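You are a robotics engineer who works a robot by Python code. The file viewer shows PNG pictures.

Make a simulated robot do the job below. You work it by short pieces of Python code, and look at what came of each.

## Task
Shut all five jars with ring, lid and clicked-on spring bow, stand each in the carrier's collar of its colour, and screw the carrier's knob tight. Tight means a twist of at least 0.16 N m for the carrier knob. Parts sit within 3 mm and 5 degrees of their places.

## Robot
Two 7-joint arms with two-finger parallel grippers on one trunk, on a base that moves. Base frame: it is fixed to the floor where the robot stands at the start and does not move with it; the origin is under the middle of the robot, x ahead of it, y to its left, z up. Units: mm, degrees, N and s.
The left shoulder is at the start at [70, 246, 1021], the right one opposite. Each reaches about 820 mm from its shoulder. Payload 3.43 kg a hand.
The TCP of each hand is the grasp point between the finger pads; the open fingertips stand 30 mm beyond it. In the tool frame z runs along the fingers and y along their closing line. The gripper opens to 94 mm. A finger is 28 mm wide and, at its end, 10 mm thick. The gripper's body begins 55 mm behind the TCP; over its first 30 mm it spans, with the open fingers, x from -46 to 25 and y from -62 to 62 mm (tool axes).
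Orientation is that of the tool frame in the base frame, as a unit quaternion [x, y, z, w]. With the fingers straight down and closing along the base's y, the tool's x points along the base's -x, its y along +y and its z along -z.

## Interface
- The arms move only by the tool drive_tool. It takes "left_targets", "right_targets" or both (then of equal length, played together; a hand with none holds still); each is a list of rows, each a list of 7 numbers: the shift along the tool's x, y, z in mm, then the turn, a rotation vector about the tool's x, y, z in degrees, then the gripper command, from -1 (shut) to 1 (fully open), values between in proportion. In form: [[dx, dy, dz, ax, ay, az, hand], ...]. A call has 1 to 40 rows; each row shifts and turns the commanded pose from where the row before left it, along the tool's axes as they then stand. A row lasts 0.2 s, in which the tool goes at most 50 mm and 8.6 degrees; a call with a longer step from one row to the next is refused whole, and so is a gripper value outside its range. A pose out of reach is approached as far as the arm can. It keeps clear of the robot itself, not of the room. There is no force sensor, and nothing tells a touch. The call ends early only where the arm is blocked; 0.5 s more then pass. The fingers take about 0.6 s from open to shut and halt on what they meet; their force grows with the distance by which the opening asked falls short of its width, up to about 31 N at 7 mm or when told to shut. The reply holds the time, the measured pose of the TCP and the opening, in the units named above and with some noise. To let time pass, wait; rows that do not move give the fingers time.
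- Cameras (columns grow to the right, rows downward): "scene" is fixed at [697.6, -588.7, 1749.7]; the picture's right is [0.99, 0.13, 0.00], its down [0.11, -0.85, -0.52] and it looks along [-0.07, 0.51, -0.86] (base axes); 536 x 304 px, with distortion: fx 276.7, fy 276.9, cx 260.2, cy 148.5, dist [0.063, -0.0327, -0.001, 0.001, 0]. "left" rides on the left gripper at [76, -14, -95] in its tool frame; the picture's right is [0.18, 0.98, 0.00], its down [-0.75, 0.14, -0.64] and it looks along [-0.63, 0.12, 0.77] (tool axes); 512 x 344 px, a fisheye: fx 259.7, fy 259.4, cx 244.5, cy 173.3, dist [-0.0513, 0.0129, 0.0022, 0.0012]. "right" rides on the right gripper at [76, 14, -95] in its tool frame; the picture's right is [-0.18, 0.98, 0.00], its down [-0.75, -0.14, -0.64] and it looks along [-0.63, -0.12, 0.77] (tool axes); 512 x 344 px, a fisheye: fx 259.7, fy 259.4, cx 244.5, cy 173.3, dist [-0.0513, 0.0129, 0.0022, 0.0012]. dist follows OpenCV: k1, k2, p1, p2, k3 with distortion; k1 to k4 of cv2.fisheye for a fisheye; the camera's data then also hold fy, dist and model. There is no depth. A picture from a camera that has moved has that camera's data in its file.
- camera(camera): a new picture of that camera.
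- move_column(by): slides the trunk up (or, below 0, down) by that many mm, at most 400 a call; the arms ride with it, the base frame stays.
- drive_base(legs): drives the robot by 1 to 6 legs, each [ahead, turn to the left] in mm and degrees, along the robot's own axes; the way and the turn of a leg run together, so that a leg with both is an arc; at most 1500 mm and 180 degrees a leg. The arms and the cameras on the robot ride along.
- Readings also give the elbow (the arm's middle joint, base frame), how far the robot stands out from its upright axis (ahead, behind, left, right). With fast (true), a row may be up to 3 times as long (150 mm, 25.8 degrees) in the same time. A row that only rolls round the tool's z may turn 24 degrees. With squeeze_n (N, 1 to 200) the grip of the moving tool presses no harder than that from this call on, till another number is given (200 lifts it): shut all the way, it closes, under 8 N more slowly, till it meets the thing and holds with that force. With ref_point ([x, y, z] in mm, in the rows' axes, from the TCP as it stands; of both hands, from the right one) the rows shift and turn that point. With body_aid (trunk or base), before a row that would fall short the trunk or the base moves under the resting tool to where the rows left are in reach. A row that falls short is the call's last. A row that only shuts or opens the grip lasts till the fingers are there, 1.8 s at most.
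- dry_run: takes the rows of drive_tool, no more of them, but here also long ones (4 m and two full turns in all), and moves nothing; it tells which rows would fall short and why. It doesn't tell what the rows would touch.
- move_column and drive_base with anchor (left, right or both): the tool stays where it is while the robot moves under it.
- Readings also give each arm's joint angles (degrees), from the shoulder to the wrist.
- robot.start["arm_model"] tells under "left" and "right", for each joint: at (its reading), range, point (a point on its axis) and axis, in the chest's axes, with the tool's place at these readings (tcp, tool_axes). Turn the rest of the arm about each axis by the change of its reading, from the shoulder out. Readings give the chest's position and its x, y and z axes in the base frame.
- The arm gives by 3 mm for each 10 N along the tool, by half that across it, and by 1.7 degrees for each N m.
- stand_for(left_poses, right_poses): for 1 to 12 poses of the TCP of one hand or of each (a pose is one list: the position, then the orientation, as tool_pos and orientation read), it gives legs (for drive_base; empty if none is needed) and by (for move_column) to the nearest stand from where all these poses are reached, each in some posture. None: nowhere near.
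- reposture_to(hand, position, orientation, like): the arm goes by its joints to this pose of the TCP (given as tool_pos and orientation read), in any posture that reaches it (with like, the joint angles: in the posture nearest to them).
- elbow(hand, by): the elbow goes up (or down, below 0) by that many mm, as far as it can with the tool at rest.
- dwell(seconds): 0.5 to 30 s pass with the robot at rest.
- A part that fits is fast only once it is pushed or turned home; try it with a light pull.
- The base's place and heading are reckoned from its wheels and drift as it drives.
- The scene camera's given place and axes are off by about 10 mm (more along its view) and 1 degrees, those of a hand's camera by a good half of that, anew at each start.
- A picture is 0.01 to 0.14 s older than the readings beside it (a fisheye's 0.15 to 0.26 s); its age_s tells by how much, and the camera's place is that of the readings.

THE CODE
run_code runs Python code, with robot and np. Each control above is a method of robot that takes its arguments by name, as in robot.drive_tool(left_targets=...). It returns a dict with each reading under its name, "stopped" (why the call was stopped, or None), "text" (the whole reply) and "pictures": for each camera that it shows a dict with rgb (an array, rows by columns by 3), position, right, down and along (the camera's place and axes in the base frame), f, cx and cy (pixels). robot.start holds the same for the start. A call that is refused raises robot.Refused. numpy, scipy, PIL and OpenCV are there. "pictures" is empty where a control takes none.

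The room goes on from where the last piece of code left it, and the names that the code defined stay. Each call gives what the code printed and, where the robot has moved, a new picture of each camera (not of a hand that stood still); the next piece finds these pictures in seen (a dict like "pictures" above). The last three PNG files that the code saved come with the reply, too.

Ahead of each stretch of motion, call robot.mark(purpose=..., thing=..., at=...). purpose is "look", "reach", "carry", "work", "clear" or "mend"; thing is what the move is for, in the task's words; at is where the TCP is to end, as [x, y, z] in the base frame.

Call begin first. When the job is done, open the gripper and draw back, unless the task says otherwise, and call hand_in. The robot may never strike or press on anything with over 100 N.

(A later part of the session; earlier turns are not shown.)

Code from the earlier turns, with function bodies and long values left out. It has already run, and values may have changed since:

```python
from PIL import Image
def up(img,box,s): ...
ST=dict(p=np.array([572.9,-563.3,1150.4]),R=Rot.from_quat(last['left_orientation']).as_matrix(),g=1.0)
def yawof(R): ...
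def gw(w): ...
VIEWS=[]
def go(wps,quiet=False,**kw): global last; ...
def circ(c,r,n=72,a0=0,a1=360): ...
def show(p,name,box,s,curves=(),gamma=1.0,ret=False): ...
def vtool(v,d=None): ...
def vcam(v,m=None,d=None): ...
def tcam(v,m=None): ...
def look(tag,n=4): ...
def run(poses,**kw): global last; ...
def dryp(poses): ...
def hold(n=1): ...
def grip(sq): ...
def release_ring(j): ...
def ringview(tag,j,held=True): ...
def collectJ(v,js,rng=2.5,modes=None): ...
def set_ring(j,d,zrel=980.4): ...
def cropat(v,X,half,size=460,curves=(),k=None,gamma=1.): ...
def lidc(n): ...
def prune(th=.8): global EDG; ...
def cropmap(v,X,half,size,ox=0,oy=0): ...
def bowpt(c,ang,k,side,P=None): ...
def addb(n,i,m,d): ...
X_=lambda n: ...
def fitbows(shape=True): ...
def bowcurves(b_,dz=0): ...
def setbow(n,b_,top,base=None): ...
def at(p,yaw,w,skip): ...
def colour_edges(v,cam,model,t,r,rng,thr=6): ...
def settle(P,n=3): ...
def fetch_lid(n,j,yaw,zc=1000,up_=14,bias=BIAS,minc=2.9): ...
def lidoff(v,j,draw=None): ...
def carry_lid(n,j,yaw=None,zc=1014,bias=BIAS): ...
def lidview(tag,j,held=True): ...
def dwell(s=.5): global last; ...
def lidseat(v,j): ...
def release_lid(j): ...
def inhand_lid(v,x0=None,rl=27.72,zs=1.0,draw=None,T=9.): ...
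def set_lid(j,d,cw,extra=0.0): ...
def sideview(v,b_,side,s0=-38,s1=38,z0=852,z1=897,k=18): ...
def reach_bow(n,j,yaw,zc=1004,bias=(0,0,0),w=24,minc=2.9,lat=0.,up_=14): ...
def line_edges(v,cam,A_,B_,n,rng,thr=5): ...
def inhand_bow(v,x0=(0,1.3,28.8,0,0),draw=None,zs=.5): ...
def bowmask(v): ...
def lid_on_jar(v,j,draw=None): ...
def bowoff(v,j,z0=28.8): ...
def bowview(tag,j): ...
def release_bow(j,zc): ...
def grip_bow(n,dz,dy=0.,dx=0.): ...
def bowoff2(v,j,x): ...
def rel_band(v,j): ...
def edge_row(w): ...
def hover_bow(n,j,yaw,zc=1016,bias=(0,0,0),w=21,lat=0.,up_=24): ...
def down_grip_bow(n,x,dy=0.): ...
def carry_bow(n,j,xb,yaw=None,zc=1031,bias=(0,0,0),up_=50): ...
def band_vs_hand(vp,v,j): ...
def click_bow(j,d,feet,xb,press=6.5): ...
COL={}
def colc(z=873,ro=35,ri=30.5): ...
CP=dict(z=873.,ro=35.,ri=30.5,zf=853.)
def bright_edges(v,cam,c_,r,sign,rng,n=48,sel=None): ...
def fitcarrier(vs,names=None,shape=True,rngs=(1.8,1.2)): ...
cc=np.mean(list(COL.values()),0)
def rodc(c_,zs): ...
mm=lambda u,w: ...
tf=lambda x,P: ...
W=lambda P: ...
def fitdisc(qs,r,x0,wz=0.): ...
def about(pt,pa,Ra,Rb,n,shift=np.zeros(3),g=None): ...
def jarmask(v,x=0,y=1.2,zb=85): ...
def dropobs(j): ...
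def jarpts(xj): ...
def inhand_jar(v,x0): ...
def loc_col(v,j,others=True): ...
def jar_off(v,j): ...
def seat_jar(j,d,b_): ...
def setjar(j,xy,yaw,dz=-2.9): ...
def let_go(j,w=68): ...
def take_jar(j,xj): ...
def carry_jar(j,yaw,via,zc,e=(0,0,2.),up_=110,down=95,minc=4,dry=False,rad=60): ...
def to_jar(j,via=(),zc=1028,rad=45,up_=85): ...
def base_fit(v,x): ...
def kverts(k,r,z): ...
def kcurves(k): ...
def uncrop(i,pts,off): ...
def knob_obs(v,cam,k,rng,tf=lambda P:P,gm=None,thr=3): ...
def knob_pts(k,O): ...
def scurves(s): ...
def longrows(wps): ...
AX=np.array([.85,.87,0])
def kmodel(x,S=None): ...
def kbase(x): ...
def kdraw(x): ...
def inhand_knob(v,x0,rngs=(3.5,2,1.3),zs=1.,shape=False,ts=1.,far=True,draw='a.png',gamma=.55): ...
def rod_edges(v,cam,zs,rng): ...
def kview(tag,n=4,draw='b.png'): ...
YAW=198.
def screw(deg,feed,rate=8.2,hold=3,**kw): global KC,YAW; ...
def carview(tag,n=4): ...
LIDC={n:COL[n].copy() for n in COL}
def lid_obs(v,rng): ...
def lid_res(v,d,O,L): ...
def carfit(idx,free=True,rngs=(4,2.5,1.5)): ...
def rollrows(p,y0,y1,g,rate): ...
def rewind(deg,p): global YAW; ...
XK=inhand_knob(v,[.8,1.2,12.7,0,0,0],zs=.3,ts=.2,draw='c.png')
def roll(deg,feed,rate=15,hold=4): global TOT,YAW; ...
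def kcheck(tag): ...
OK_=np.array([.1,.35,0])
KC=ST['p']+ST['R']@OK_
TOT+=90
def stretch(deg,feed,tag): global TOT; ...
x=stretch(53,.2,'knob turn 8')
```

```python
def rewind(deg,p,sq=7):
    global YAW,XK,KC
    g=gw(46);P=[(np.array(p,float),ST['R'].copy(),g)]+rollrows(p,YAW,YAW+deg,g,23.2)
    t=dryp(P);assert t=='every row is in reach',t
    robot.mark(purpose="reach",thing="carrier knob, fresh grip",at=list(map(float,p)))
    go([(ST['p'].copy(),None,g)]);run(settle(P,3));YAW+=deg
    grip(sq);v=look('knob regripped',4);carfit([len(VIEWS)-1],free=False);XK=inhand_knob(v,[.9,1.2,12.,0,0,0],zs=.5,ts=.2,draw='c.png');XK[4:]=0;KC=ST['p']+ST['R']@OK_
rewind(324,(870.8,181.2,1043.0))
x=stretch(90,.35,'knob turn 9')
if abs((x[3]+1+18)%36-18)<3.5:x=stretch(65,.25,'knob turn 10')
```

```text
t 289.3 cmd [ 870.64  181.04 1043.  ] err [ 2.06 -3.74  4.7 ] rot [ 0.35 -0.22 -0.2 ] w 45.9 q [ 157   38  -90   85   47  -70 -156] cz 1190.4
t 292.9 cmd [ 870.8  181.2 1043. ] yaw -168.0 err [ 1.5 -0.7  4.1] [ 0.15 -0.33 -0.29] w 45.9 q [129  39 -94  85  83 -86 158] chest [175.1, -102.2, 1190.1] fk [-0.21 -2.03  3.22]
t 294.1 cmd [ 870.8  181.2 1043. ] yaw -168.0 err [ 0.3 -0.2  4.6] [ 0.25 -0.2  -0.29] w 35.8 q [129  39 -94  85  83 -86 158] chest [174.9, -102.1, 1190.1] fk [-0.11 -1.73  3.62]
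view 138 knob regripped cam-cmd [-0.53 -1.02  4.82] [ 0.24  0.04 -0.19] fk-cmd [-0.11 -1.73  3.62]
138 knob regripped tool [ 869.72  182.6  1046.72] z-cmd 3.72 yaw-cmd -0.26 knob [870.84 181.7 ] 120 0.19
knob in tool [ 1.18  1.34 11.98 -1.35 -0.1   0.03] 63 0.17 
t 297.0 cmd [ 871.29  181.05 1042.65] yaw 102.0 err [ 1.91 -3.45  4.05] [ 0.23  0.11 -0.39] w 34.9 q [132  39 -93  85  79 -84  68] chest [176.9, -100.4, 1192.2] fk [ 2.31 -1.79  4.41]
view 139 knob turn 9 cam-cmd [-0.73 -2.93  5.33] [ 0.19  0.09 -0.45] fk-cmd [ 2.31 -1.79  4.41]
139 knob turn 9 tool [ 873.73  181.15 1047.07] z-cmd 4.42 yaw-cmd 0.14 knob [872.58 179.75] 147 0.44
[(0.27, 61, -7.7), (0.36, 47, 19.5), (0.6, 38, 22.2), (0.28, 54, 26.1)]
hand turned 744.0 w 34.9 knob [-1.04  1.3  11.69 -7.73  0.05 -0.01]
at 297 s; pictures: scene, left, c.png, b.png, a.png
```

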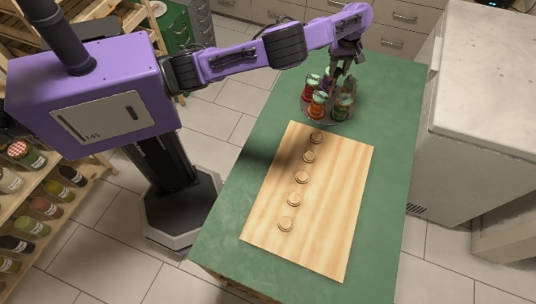

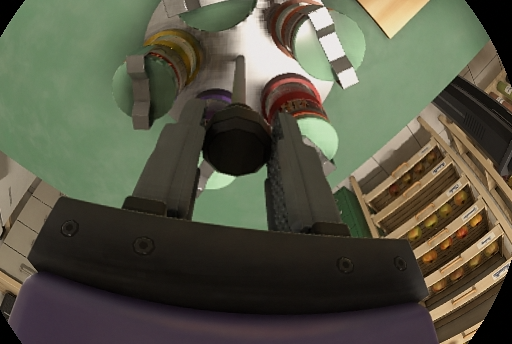

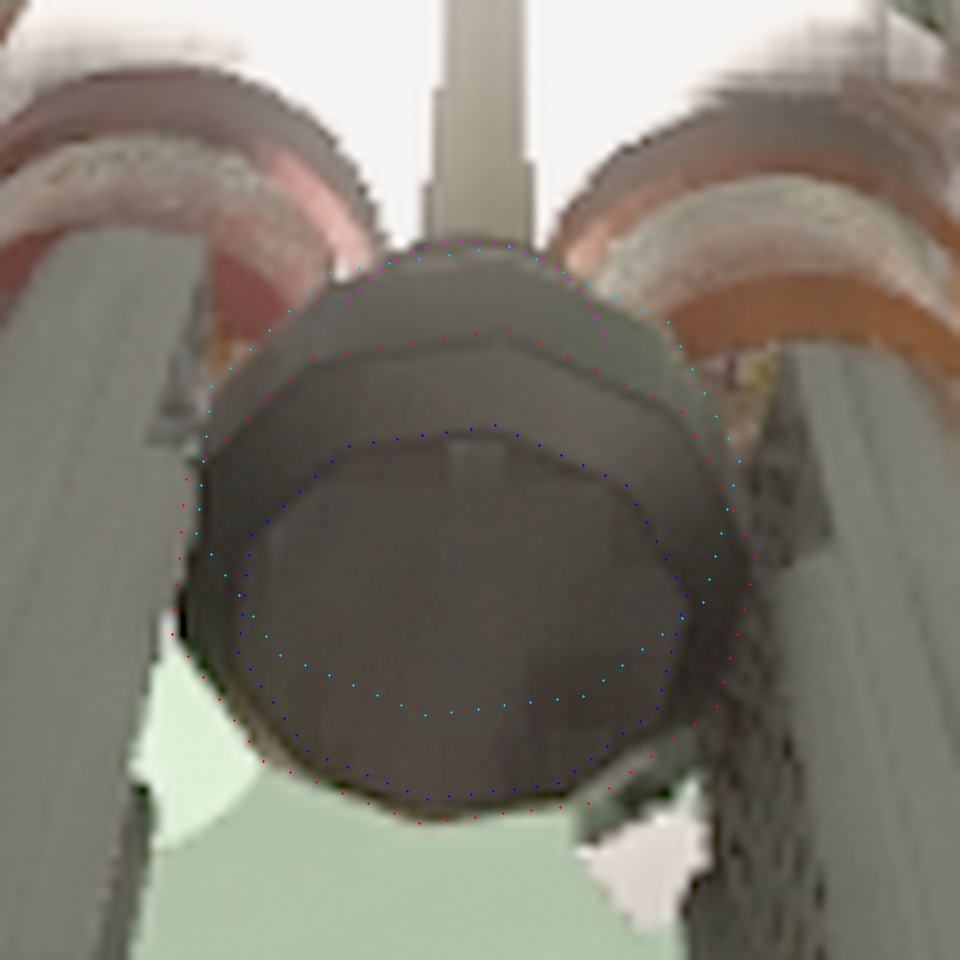

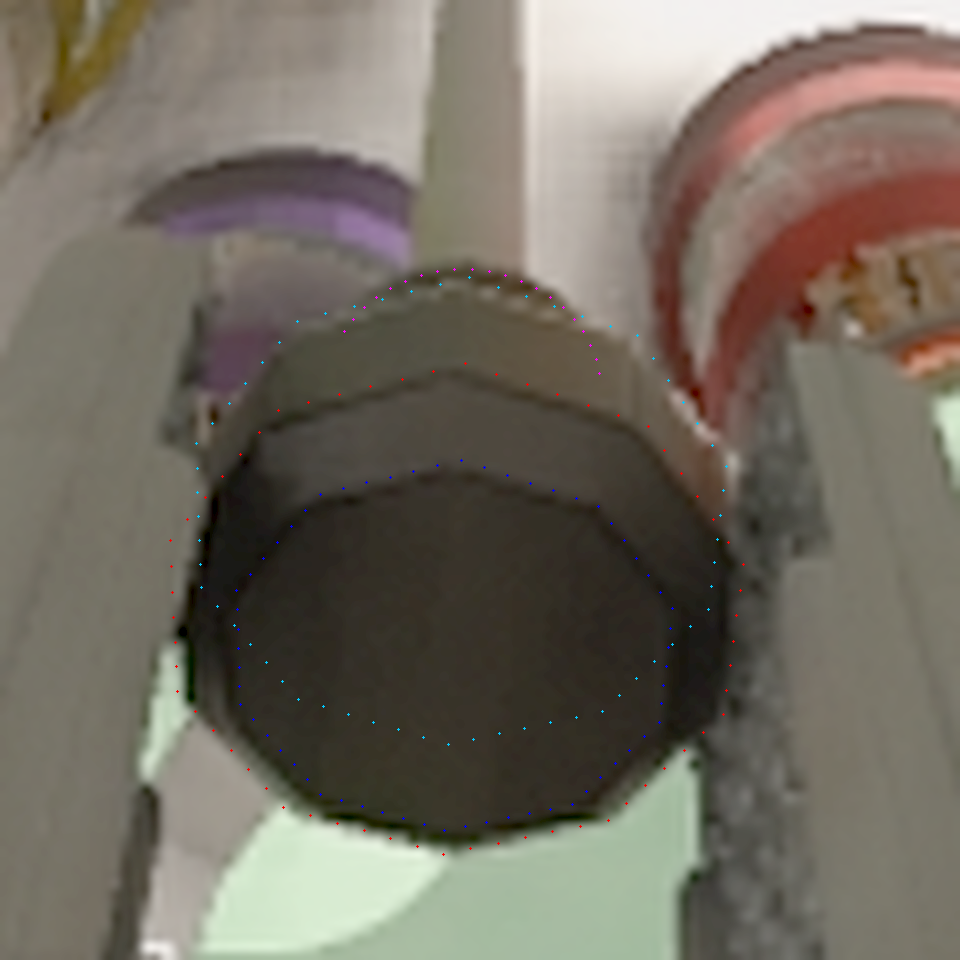

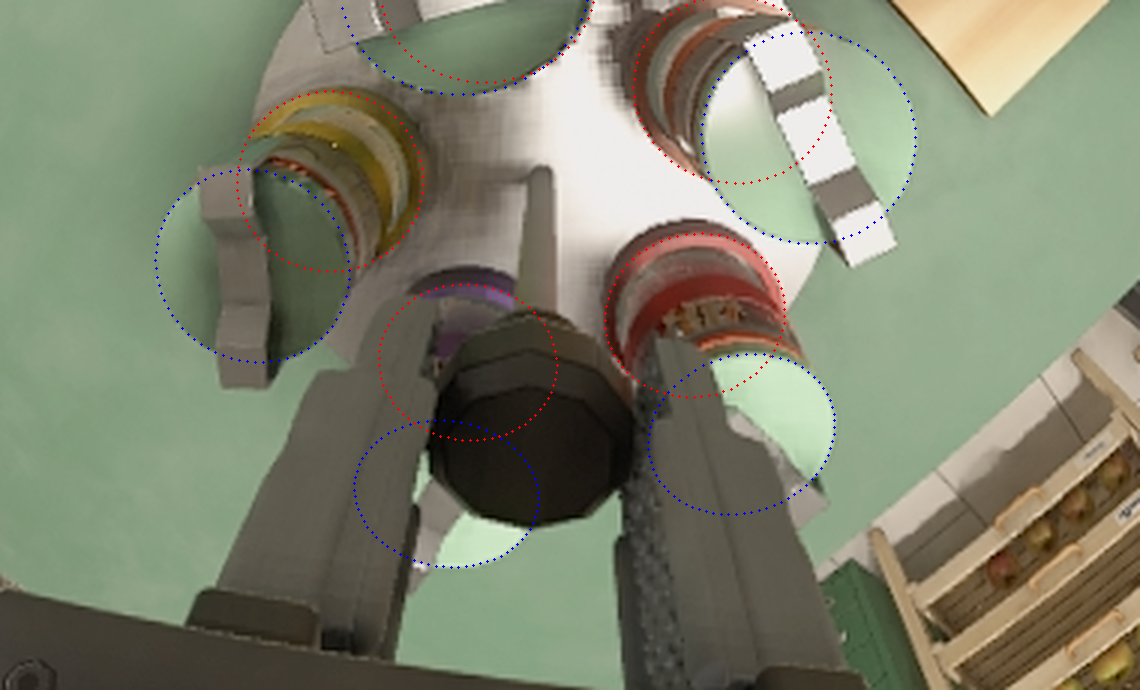

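```python
def phase(v,x0):
    import io,contextlib
    best=[]
    for dx in(-1.5,0,1.5):
      for ph in(0,7,14,21,28):
        f=io.StringIO()
        with contextlib.redirect_stdout(f):x=inhand_knob(v,np.r_[x0[0]+dx,x0[1:3],ph,0,0],rngs=(2.5,1.6,1.2),zs=.3,ts=.2,draw=None)
        best.append((float(f.getvalue().split()[-1])/int(f.getvalue().split()[-2])**2*3600,x))
    x=min(best,key=lambda b:b[0])[1];x[3]=(x[3]+18)%36-18;print('w',v['w'],'knob',x,'score',round(min(b[0] for b in best),2))
    show(tcam(v),'b.png',(180,70,300,190),8,kdraw(x),gamma=.55);return x
robot.mark(purpose="work",thing="screw the carrier's knob tight",at=ST['p'].tolist())
grip(15)
v=look('knob firm',4);carfit([len(VIEWS)-1],free=False);x1=phase(v,x)
screw(20,0.,rate=4,hold=4);TOT+=20
v=look('knob tighten 1',4);carfit([len(VIEWS)-1],free=False);x2=phase(v,x1)
Image.fromarray(np.hstack([up(VIEWS[i]['rgb'],(100,0,420,200),3) for i in(-2,-1)])).save('a.png')
```

```text
t 297.8 cmd [ 871.29  181.05 1042.65] yaw 102.0 err [ 1.91 -3.45  4.05] [ 0.16  0.02 -0.55] w 34.8 q [132  39 -93  85  79 -84  68] chest [176.9, -100.6, 1192.2] fk [ 2.25 -1.78  3.92]
view 140 knob firm cam-cmd [-0.11 -2.53  4.03] [ 0.23  0.17 -0.49] fk-cmd [ 2.25 -1.78  3.92]
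140 knob firm tool [ 873.58  181.21 1046.73] z-cmd 4.08 yaw-cmd -0.48 knob [872.41 179.83] 151 0.34
w 34.8 knob [ -1.59   1.45  12.43 -10.81   0.02   0.09] score 0.24
t 299.7 cmd [ 871.33  180.93 1042.65] yaw 82.0 err [ 0.07 -3.03  4.45] [ 0.    0.   -0.28] w 34.8 q [134  39 -93  85  76 -82  48] chest [176.9, -100.6, 1192.2] fk [ 0.96 -1.37  4.25]
view 141 knob tighten 1 cam-cmd [-1.3  -1.88  3.71] [ 0.12 -0.01 -0.27] fk-cmd [ 0.96 -1.37  4.25]
141 knob tighten 1 tool [ 872.5   180.35 1046.64] z-cmd 3.99 yaw-cmd -0.23 knob [870.98 179.41] 152 0.3
w 34.8 knob [ -1.57   1.37  12.45 -11.11  -0.06   0.19] score 0.12
at 300 s; pictures: scene, left, b.png, a.png
```

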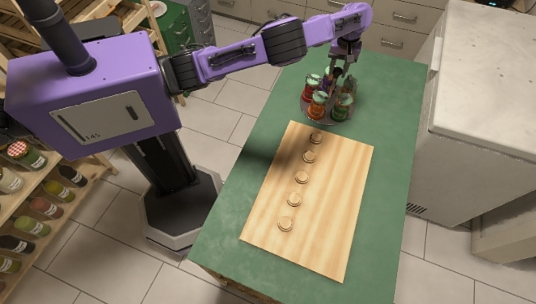

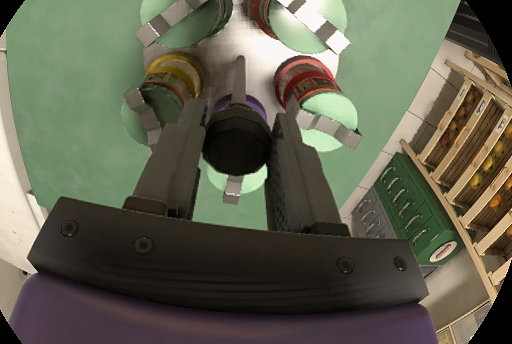

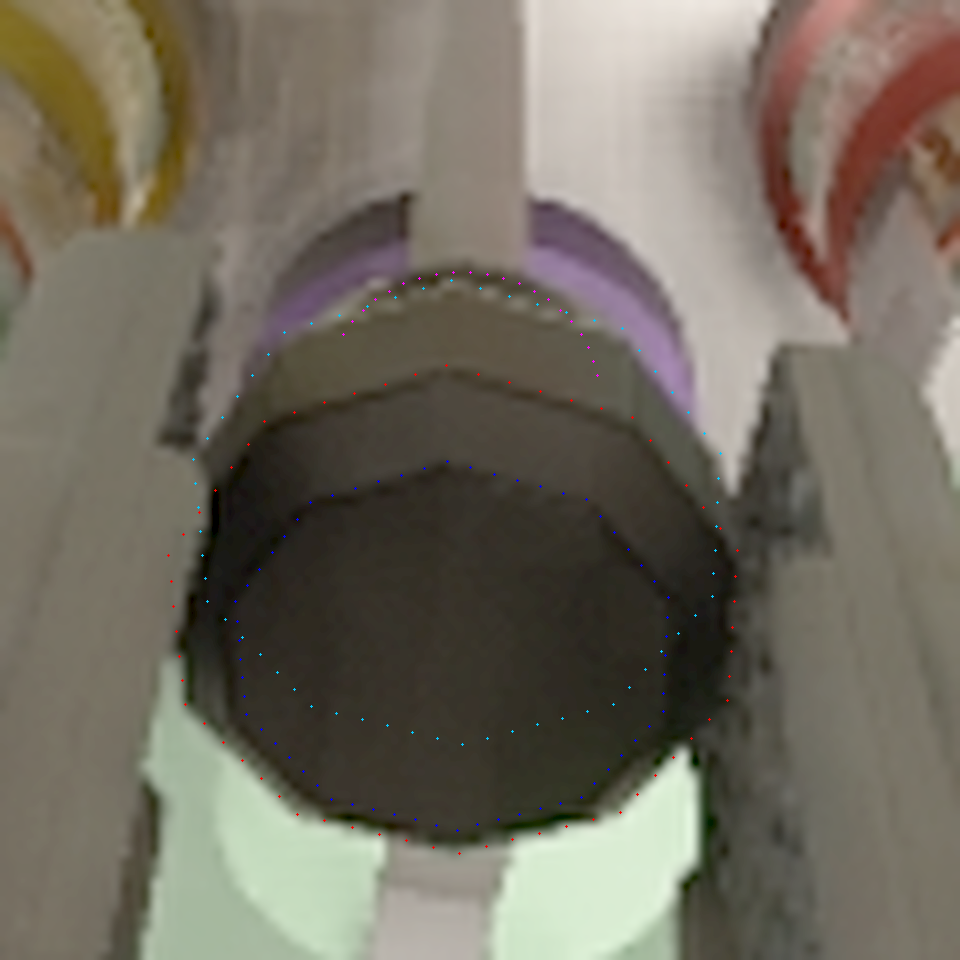

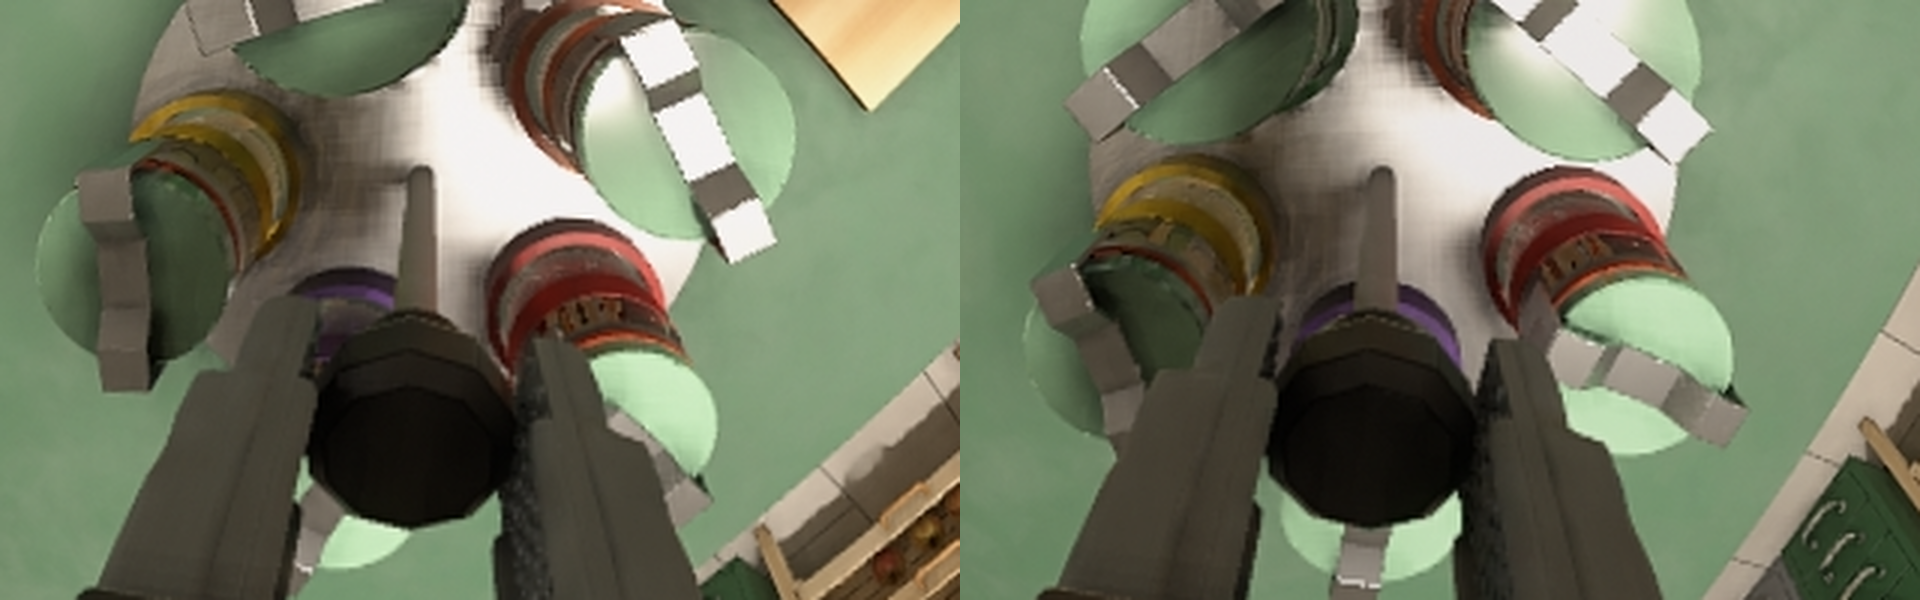

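```python
OK_=np.array([-2.1,.45,0]);XK=x2.copy();XK[4:]=0;ph0=x2[3]
def stretch2(deg,feed,tag,rate=8.2,**kw):
    global TOT
    screw(deg,feed,rate=rate,hold=4,**kw);TOT+=deg;v=look(tag,4);carfit([len(VIEWS)-1],free=False);x=phase(v,XK);print('hand turned',TOT,'slip',round((ph0-x[3]+18)%36-18,1))
    show(vcam(v,None,v['dc']),'a.png',(60,0,440,230),3,[np.vstack([circ(np.r_[COL[n],CP['z']],CP['ro']) for n in COL]),np.vstack([circ(np.r_[LIDC[n],958.7],27.7) for n in COL])],gamma=.75);return x
x=stretch2(57,.0,'knob turn 10',squeeze_n=9)
if abs((ph0-x[3]+18)%36-18)<3:x=stretch2(52,.2,'knob turn 11')
```

```text
t 302.0 cmd [ 869.26  179.58 1042.65] yaw 25.0 err [1.04 0.72 2.75] [-0.14  0.09 -0.29] w 35.1 q [137  39 -93  86  72 -80  -8] chest [176.4, -100.5, 1191.8] fk [1.31 0.14 4.44]
view 142 knob turn 10 cam-cmd [-0.66 -0.52  3.5 ] [-0.06 -0.09 -0.13] fk-cmd [1.31 0.14 4.44]
142 knob turn 10 tool [ 870.97  179.86 1046.63] z-cmd 3.98 yaw-cmd -0.27 knob [871.79 181.82] 152 0.5
w 35.1 knob [-1.78  1.49 12.95 -9.97 -0.14 -0.01] score 0.24
hand turned 821.0 slip -1.1
t 304.3 cmd [ 868.9   181.43 1042.45] yaw -27.0 err [ 0.8  -0.23  3.65] [ 0.28  0.17 -0.18] w 35.1 q [141  39 -92  85  66 -78 -58] chest [176.6, -100.5, 1192.0] fk [1.53 0.4  4.24]
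view 143 knob turn 11 cam-cmd [1.37 0.85 4.28] [ 0.24  0.14 -0.11] fk-cmd [1.53 0.4  4.24]
143 knob turn 11 tool [ 870.28  181.73 1045.94] z-cmd 3.49 yaw-cmd -0.08 knob [872.2 182.3] 129 0.27
w 35.1 knob [ -1.36   1.16  12.4  -11.33  -0.05   0.1 ] score 0.33
hand turned 873.0 slip 0.2
at 304 s; pictures: scene, left, b.png, a.png
```

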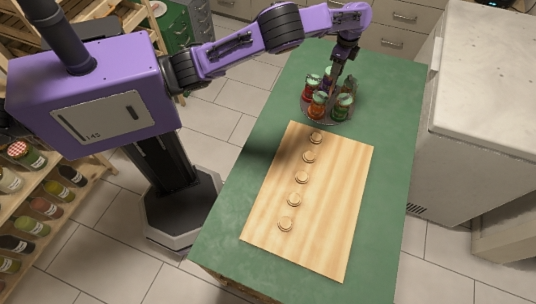

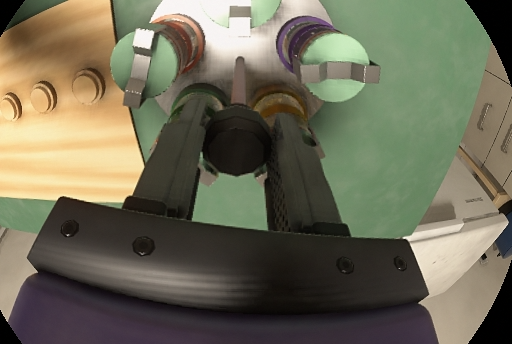

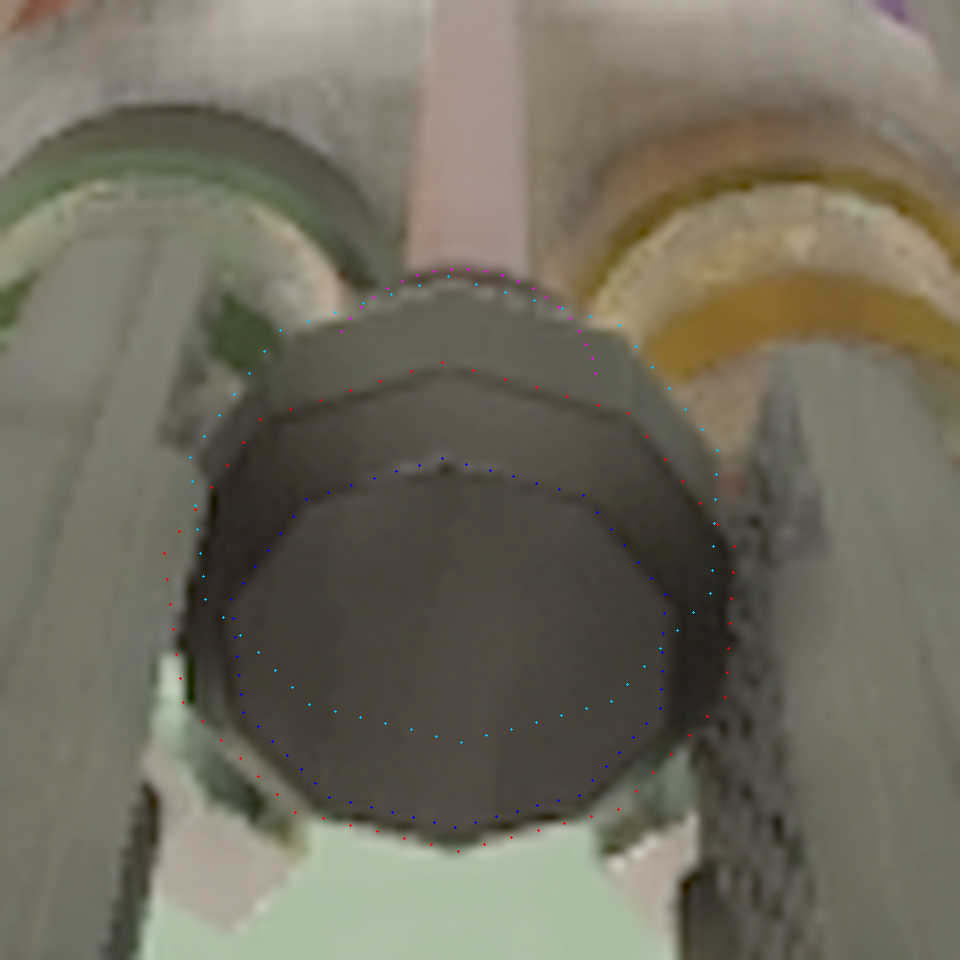

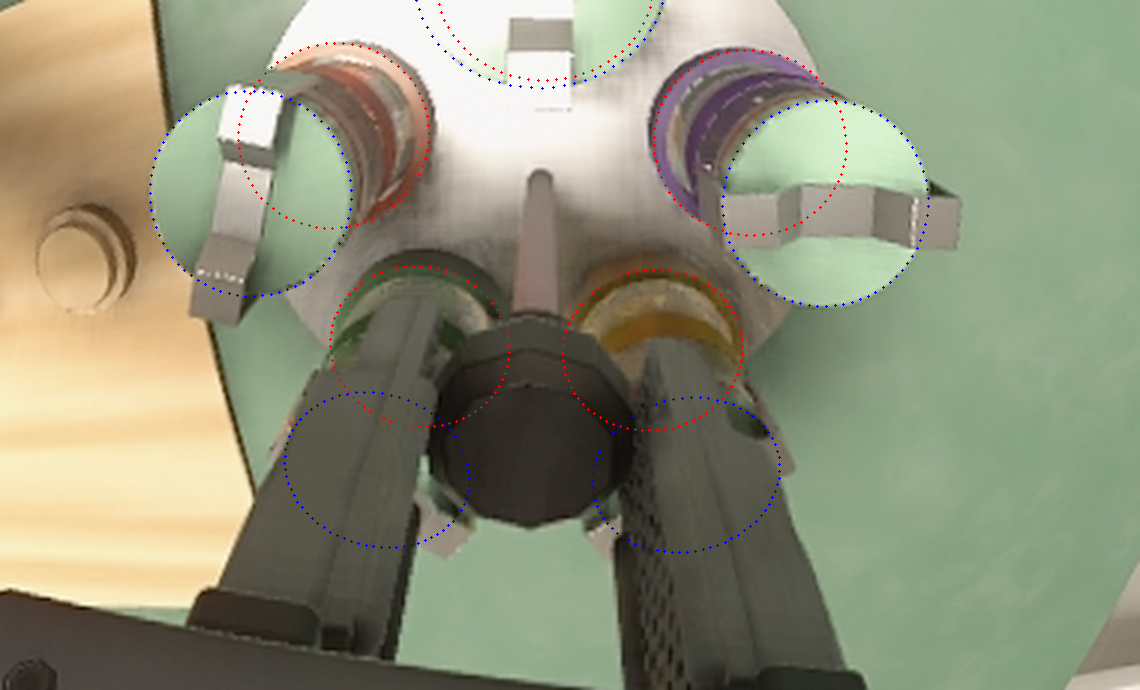

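```python
x=stretch2(52,.2,'knob turn 12')
if abs((ph0-x[3]+18)%36-18)<3:x=stretch2(53,.2,'knob turn 13')
```

```text
t 306.6 cmd [ 870.13  182.85 1042.25] yaw -79.0 err [ 2.17 -0.25  4.55] [ 0.47  0.21 -0.38] w 35.1 q [ 148   39  -92   85   58  -74 -108] chest [176.5, -100.5, 1191.3] fk [ 1.58 -0.12  3.91]
view 144 knob turn 12 cam-cmd [ 1.73 -0.6   3.55] [ 0.26  0.16 -0.38] fk-cmd [ 1.58 -0.12  3.91]
144 knob turn 12 tool [ 869.93  183.68 1047.06] z-cmd 4.81 yaw-cmd -0.29 knob [871.56 182.44] 130 0.48
w 35.1 knob [ -1.34   1.36  12.63 -12.07  -0.08  -0.18] score 0.21
hand turned 925.0 slip 1.0
t 308.9 cmd [ 872.04  182.74 1042.05] yaw -132.0 err [ 0.86 -0.24  4.05] [ 0.26 -0.01 -0.2 ] w 35.1 q [ 155   39  -90   84   48  -71 -157] chest [176.5, -100.7, 1191.3] fk [ 1.83 -1.05  4.08]
view 145 knob turn 13 cam-cmd [0.59 0.1  3.73] [ 0.26  0.11 -0.17] fk-cmd [ 1.83 -1.05  4.08]
145 knob turn 13 tool [ 871.29  183.71 1046.1 ] z-cmd 4.05 yaw-cmd -0.14 knob [871.25 181.67] 162 0.3
w 35.1 knob [ -1.5    1.43  12.99 -11.23  -0.07   0.01] score 0.24
hand turned 978.0 slip 0.1
at 309 s; pictures: scene, left, b.png, a.png
```

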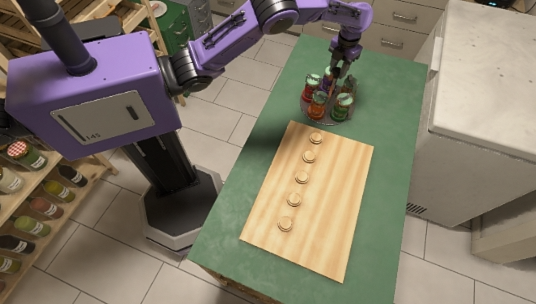

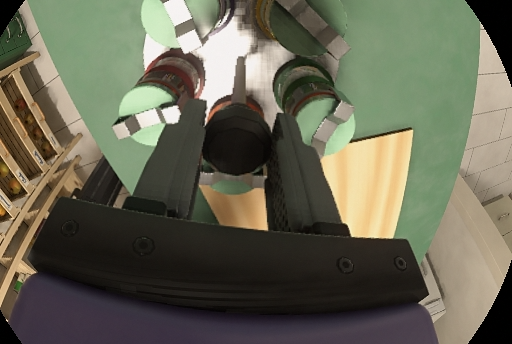

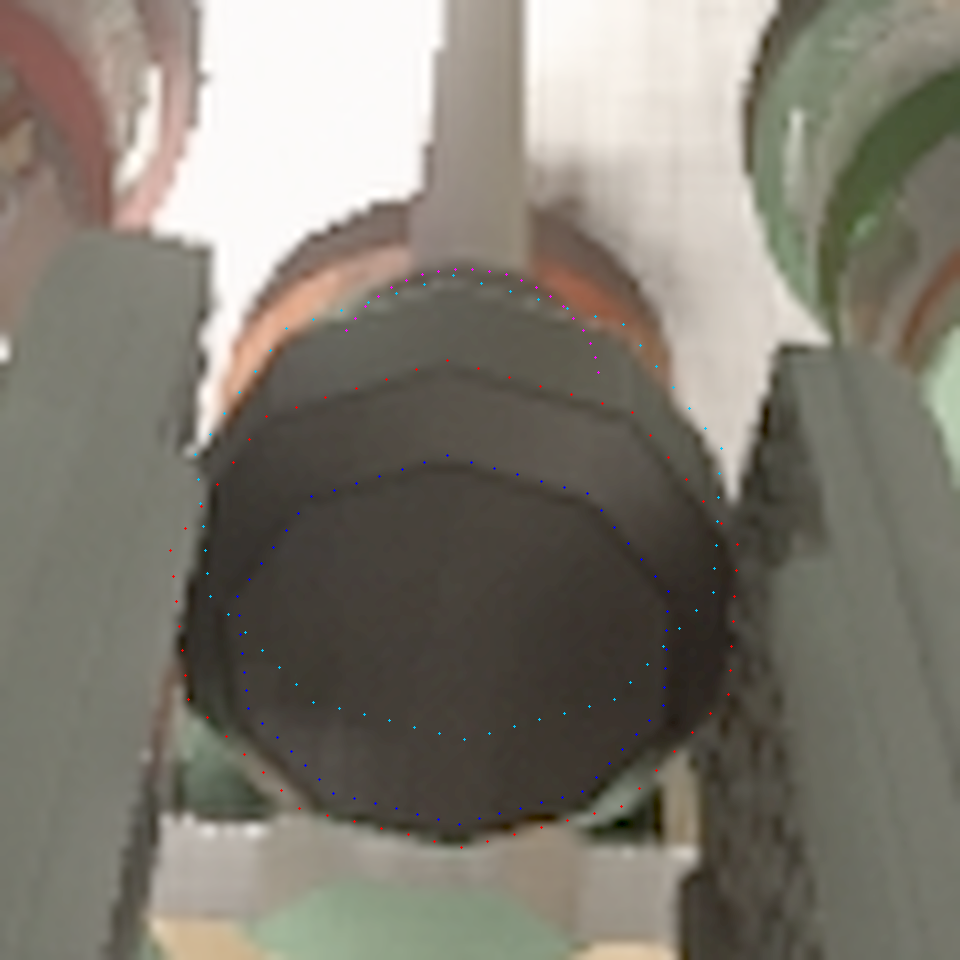

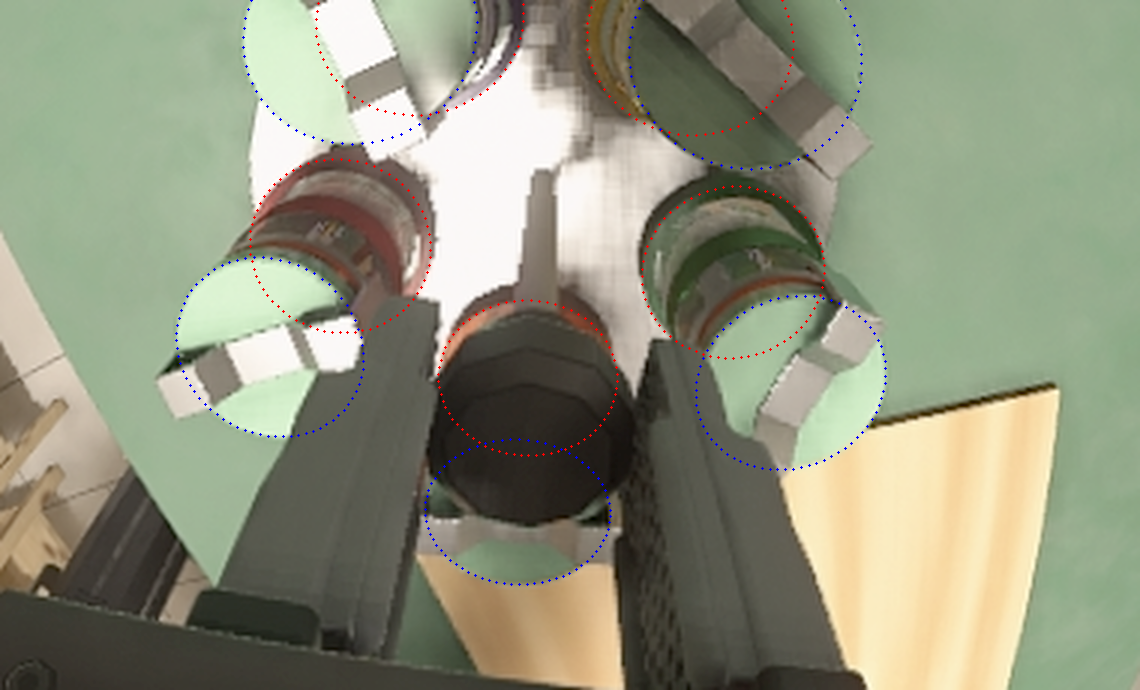

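```python
OK_=np.array([.1,.35,0])
g=gw(46);p=np.array([870.9,181.2,1042.0]);P=[(p,ST['R'].copy(),g)]+rollrows(p,YAW,YAW+324,g,23.2);assert dryp(P)=='every row is in reach'
robot.mark(purpose="reach",thing="carrier knob, fresh grip",at=p.tolist())
go([(ST['p'].copy(),None,g)]);run(settle(P,2));YAW+=324
grip(10);run(settle([(ST['p'].copy(),ST['R'].copy(),-1.)],1))
v=look('knob regripped',4);carfit([len(VIEWS)-1],free=False);XK=phase(v,np.array([.9,1.2,12.3,0,0,0]));XK[4:]=0;ph0=XK[3]
OK_=np.r_[XK[:2]-AX[:2],0];KC=ST['p']+ST['R']@OK_;print(OK_,KC)
if v['w']<35.4:x=stretch2(49,.2,'knob turn 14')
```

```text
t 309.5 cmd [ 872.04  182.74 1042.05] err [ 3.06 -2.34  4.05] rot [ 0.26 -0.01 -0.35] w 46.1 q [ 156   39  -90   84   48  -71 -157] cz 1190.7
t 313.2 cmd [ 870.9  181.2 1042. ] yaw -168.0 err [ 2.7 -1.8  5.3] [ 0.11  0.01 -0.29] w 46.1 q [128  39 -94  85  83 -87 158] chest [176.9, -100.7, 1191.1] fk [ 2.6  -0.95  5.96]
t 314.4 cmd [ 870.9  181.2 1042. ] yaw -168.0 err [ 2.3 -0.1  5.1] [ 0.23  0.02 -0.18] w 35.5 q [129  40 -94  84  83 -87 158] chest [176.7, -100.3, 1191.1] fk [2.85 0.48 6.53]
t 314.9 cmd [ 870.9  181.2 1042. ] yaw -168.0 err [ 2.3 -0.1  5.1] [ 0.23  0.02 -0.18] w 35.5 q [128  39 -94  84  83 -87 158] chest [176.7, -100.2, 1189.9] fk [3.16 0.09 5.86]
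view 146 knob regripped cam-cmd [ 1.47 -0.25  6.77] [ 0.12  0.19 -0.08] fk-cmd [3.16 0.09 5.86]
146 knob regripped tool [ 871.67  183.04 1047.61] z-cmd 5.61 yaw-cmd -0.13 knob [870.37 181.4 ] 117 0.29
w 35.5 knob [  0.4    1.12  12.74 -10.18  -0.03   0.03] score 0.15
[-0.45  0.25  0.  ] [ 870.51  180.87 1042.  ]
at 315 s; pictures: scene, left, b.png
```

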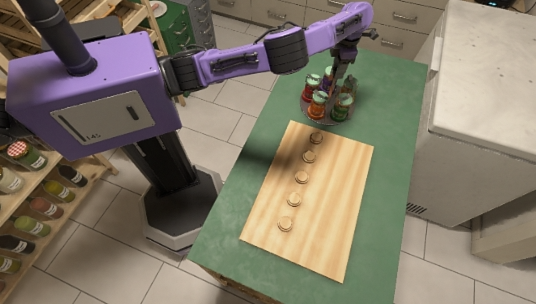

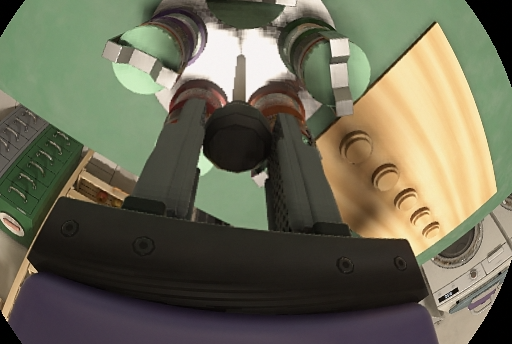

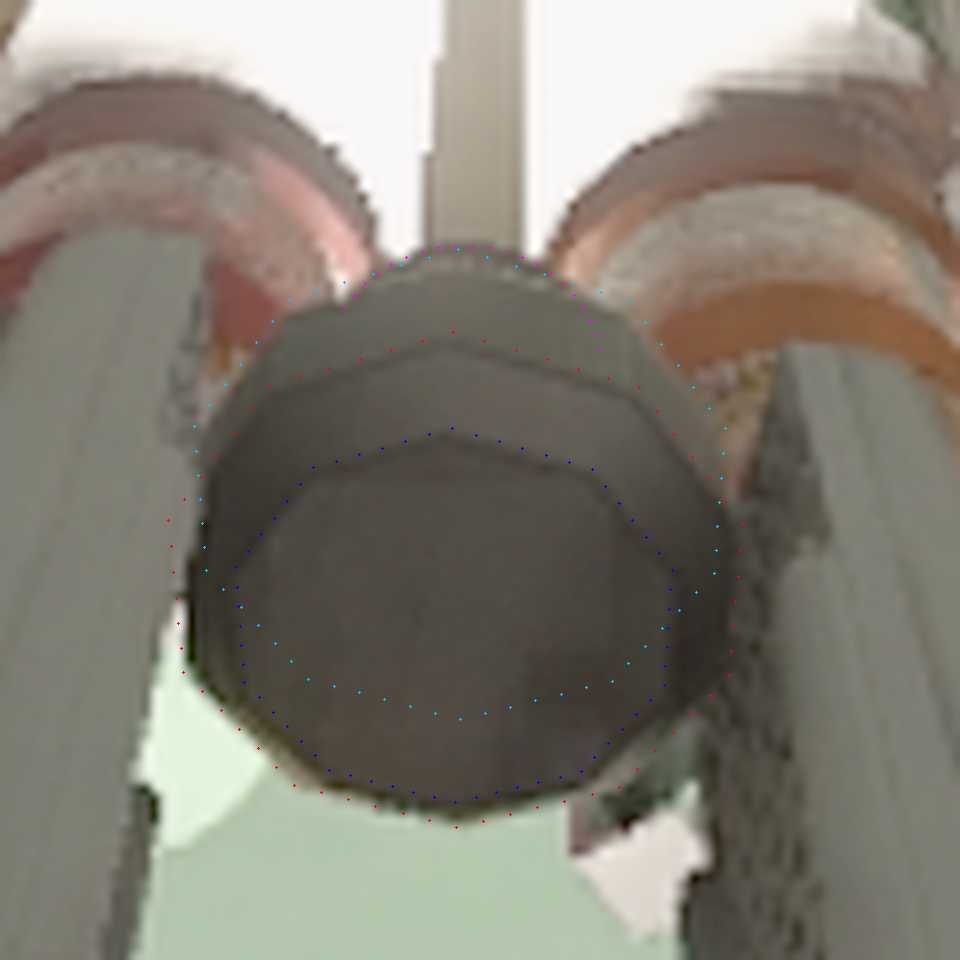

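```python
x=stretch2(49,.2,'knob turn 14')
if abs((ph0-x[3]+18)%36-18)<3:x=stretch2(41,.15,'knob turn 15')
if abs((ph0-x[3]+18)%36-18)<3:x=stretch2(57,.2,'knob turn 16')
```

```text
t 317.0 cmd [ 871.02  180.79 1041.8 ] yaw 143.0 err [ 1.58 -1.09  5.6 ] [ 0.15  0.07 -0.45] w 35.5 q [131  39 -94  85  80 -85 109] chest [176.7, -100.3, 1190.3] fk [ 2.36 -1.19  5.11]
view 147 knob turn 14 cam-cmd [ 1.51 -0.81  6.33] [ 0.26  0.14 -0.56] fk-cmd [ 2.36 -1.19  5.11]
147 knob turn 14 tool [ 871.98  182.76 1047.74] z-cmd 5.94 yaw-cmd -0.58 knob [871.65 181.67] 156 0.44
w 35.5 knob [  0.1    1.15  13.1  -10.57  -0.01   0.01] score 0.16
hand turned 1027.0 slip 0.4
t 318.9 cmd [ 870.85  180.48 1041.65] yaw 102.0 err [ 0.65 -1.98  6.05] [ 0.32  0.03 -0.55] w 35.5 q [132  39 -93  85  78 -83  68] chest [175.4, -101.0, 1191.9] fk [ 0.69 -1.27  5.55]
view 148 knob turn 15 cam-cmd [ 0.89 -0.52  6.01] [ 0.47  0.14 -0.41] fk-cmd [ 0.69 -1.27  5.55]
148 knob turn 15 tool [ 872.76  181.13 1047.47] z-cmd 5.82 yaw-cmd -0.48 knob [871.71 180.65] 151 0.49
w 35.5 knob [ -0.62   1.38  14.24 -11.26   0.04  -0.01] score 0.18
hand turned 1068.0 slip 1.1
t 321.2 cmd [ 870.37  180.38 1041.45] yaw 45.0 err [ 0.43 -1.48  7.55] [ 0.19 -0.17 -0.44] w 35.5 q [135  39 -93  86  75 -81  11] chest [175.8, -99.8, 1191.9] fk [-0.02  0.42  6.25]
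view 149 knob turn 16 cam-cmd [-0.5  -1.51  6.97] [ 0.28 -0.26 -0.39] fk-cmd [-0.02  0.42  6.25]
149 knob turn 16 tool [ 872.12  180.55 1047.4 ] z-cmd 5.95 yaw-cmd -0.43 knob [871.05 181.14] 122 0.25
w 35.5 knob [ -0.45   1.46  13.86 -12.5    0.21   0.05] score 0.24
hand turned 1125.0 slip 2.3
at 321 s; pictures: scene, left, b.png, a.png
```

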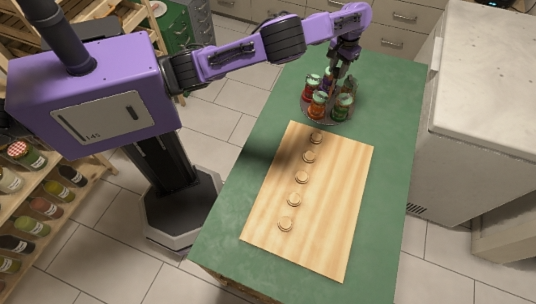

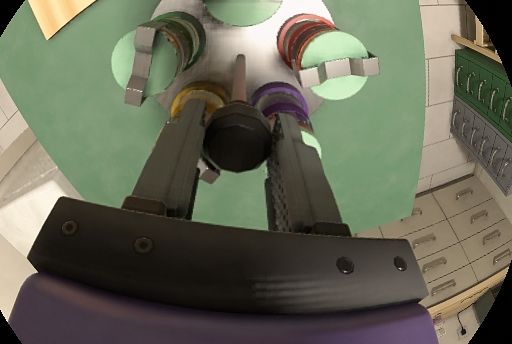

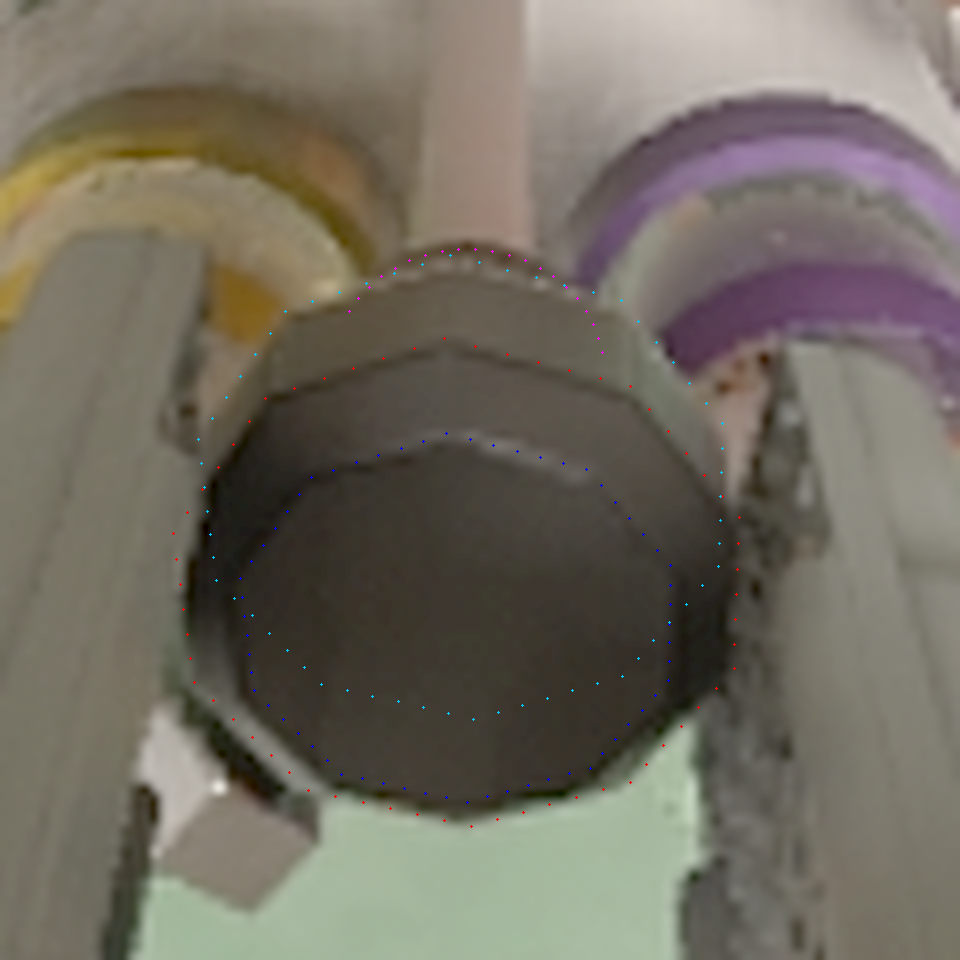

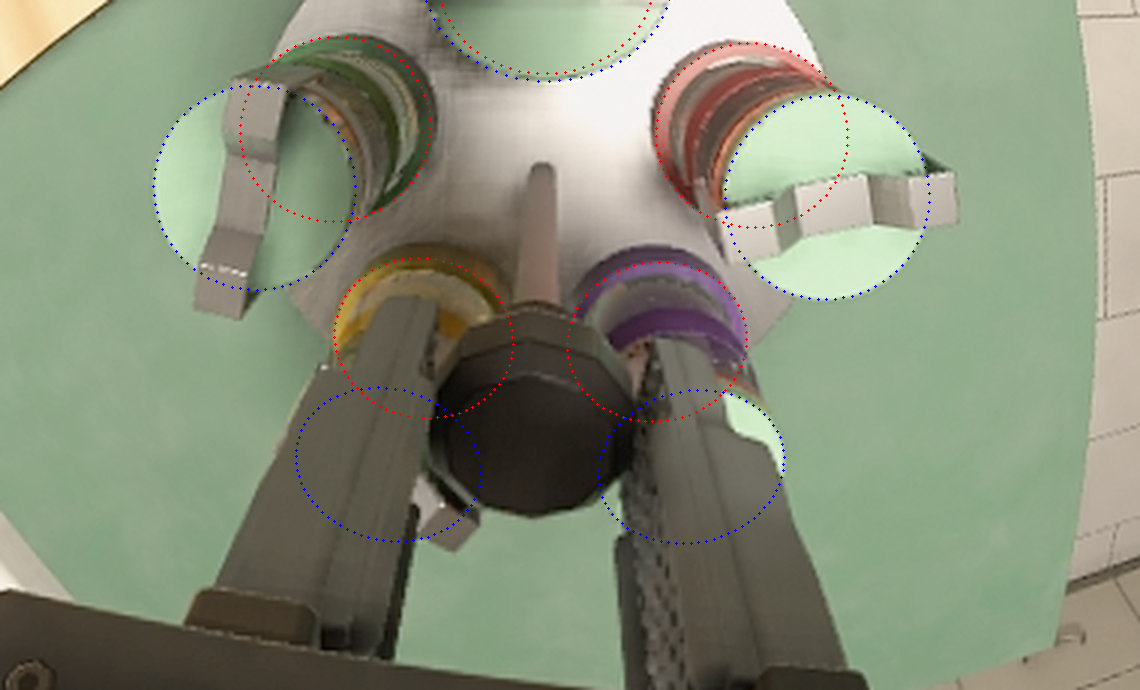

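```python
import io,contextlib
TT={126:0,127:120,128:225,129:330,132:330,133:420,134:485,135:549,136:601,137:654,138:654,140:735,141:755,142:812,143:864,144:916,145:969,146:969,147:1018,148:1059,149:1116}
with contextlib.redirect_stdout(io.StringIO()):
    carfit(list(TT),free=True,rngs=(2,1.4))
    KX={}
    for i in TT:
        v=VIEWS[i];x0=np.array([.5,1.3,14.6,0,0,0] if i<130 else [.9,1.3,12.2,0,0,0] if i<139 else [-1.4,1.3,12.5,-11,0,0] if i<146 else [.1,1.3,13.2,-11,0,0])
        KX[i]=inhand_knob(v,x0,rngs=(2,1.4,1.2),zs=5.,ts=.1,draw=None)
rows=[]
for i,T in TT.items():
    v=VIEWS[i];tp,Rt=vtool(v,v['dc']);X=tp+Rt@KX[i][:3];c0=vcam(v,None,v['dc'])['position'];u=X-c0;s=((cc-c0[:2])@u[:2])/(u[:2]@u[:2]);Y=c0+s*u
    rows.append((T,yawof(Rt),Y[2],X[2]));print(i,T,'yaw %.0f'%yawof(Rt),'tool z %.2f'%tp[2],'in hand',KX[i][:3],'free z %.2f'%X[2],'xy',(X[:2]-cc).round(1),'on axis z %.2f'%Y[2])
rows=np.array(rows);y=np.radians(rows[:,1]);A=np.c_[np.ones(len(y)),rows[:,0]/360,np.cos(y),np.sin(y)]
for k in(2,3):
    c_=np.linalg.lstsq(A,rows[:,k],rcond=None)[0];print(c_,(rows[:,k]-A@c_).round(1))
```

```text
126 0 yaw -162 tool z 1050.95 in hand [ 0.87  1.17 14.1 ] free z 1036.84 xy [ 0.  -0.4] on axis z 1037.09
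127 120 yaw 78 tool z 1050.66 in hand [ 0.51  1.27 14.43] free z 1036.23 xy [0.1 0.5] on axis z 1036.99
128 225 yaw -27 tool z 1049.97 in hand [ 0.42  1.26 14.48] free z 1035.51 xy [ 0.5 -1.2] on axis z 1036.72
129 330 yaw -132 tool z 1049.74 in hand [ 0.46  1.45 14.59] free z 1035.15 xy [-0.1 -0.7] on axis z 1036.16
132 330 yaw -168 tool z 1047.24 in hand [ 1.12  1.13 11.62] free z 1035.62 xy [-0.1 -0.2] on axis z 1035.87
133 420 yaw 102 tool z 1047.18 in hand [ 0.94  1.37 11.68] free z 1035.49 xy [-0.2 -0.2] on axis z 1035.32
134 485 yaw 37 tool z 1047.20 in hand [ 0.46  1.56 12.51] free z 1034.70 xy [0.3 0.3] on axis z 1035.25
135 549 yaw -27 tool z 1046.25 in hand [ 0.71  1.2  12.04] free z 1034.22 xy [ 0.8 -1. ] on axis z 1035.82
136 601 yaw -79 tool z 1046.82 in hand [ 0.87  1.45 12.17] free z 1034.65 xy [ 0.6 -0.4] on axis z 1035.52
137 654 yaw -132 tool z 1046.64 in hand [ 0.92  1.24 12.11] free z 1034.53 xy [ 0.  -0.4] on axis z 1034.95
138 654 yaw -168 tool z 1046.70 in hand [ 1.21  1.33 11.91] free z 1034.79 xy [-0.  -0.6] on axis z 1035.11
140 735 yaw 101 tool z 1046.40 in hand [-1.79  1.54 12.77] free z 1033.64 xy [-0.6  0.3] on axis z 1034.37
141 755 yaw 82 tool z 1046.96 in hand [-1.64  1.38 12.56] free z 1034.40 xy [-0.2  0.2] on axis z 1034.70
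142 812 yaw 25 tool z 1046.60 in hand [-1.86  1.52 13.15] free z 1033.46 xy [0.5 0.2] on axis z 1034.24
143 864 yaw -27 tool z 1046.21 in hand [-1.91  1.32 13.28] free z 1032.92 xy [ 0.7 -0.1] on axis z 1034.01
144 916 yaw -79 tool z 1046.71 in hand [-1.94  1.49 13.66] free z 1033.04 xy [ 0.5 -0.3] on axis z 1033.76
145 969 yaw -132 tool z 1046.03 in hand [-1.67  1.48 13.33] free z 1032.70 xy [-0.1 -0.1] on axis z 1032.91
146 969 yaw -168 tool z 1047.63 in hand [-0.49  1.31 14.22] free z 1033.40 xy [ 0.1 -0.5] on axis z 1033.42
147 1018 yaw 143 tool z 1047.83 in hand [-0.55  1.33 14.15] free z 1033.67 xy [-0.6  0.1] on axis z 1034.53
148 1059 yaw 102 tool z 1047.26 in hand [-0.86  1.48 14.63] free z 1032.64 xy [-0.5  0. ] on axis z 1032.96
149 1116 yaw 45 tool z 1047.51 in hand [-0.86  1.55 14.62] free z 1032.90 xy [0.  0.3] on axis z 1033.31
[1037.34   -1.35    0.1    -0.03] [-0.2  0.1  0.1  0.1 -0.1 -0.4 -0.3  0.4  0.4  0.1  0.3 -0.2  0.2 -0.1 -0.2 -0.2 -0.8 -0.2  1.1 -0.4  0.1]
[1036.6    -1.29   -0.28    0.19] [ 0.  -0.1  0.1 -0.3 -0.   0.2 -0.1 -0.1  0.4  0.2  0.3 -0.6  0.4 -0.1 -0.2 -0.  -0.5  0.   0.4 -0.4  0.4]
at 321 s; pictures: none, as the robot has not moved
```

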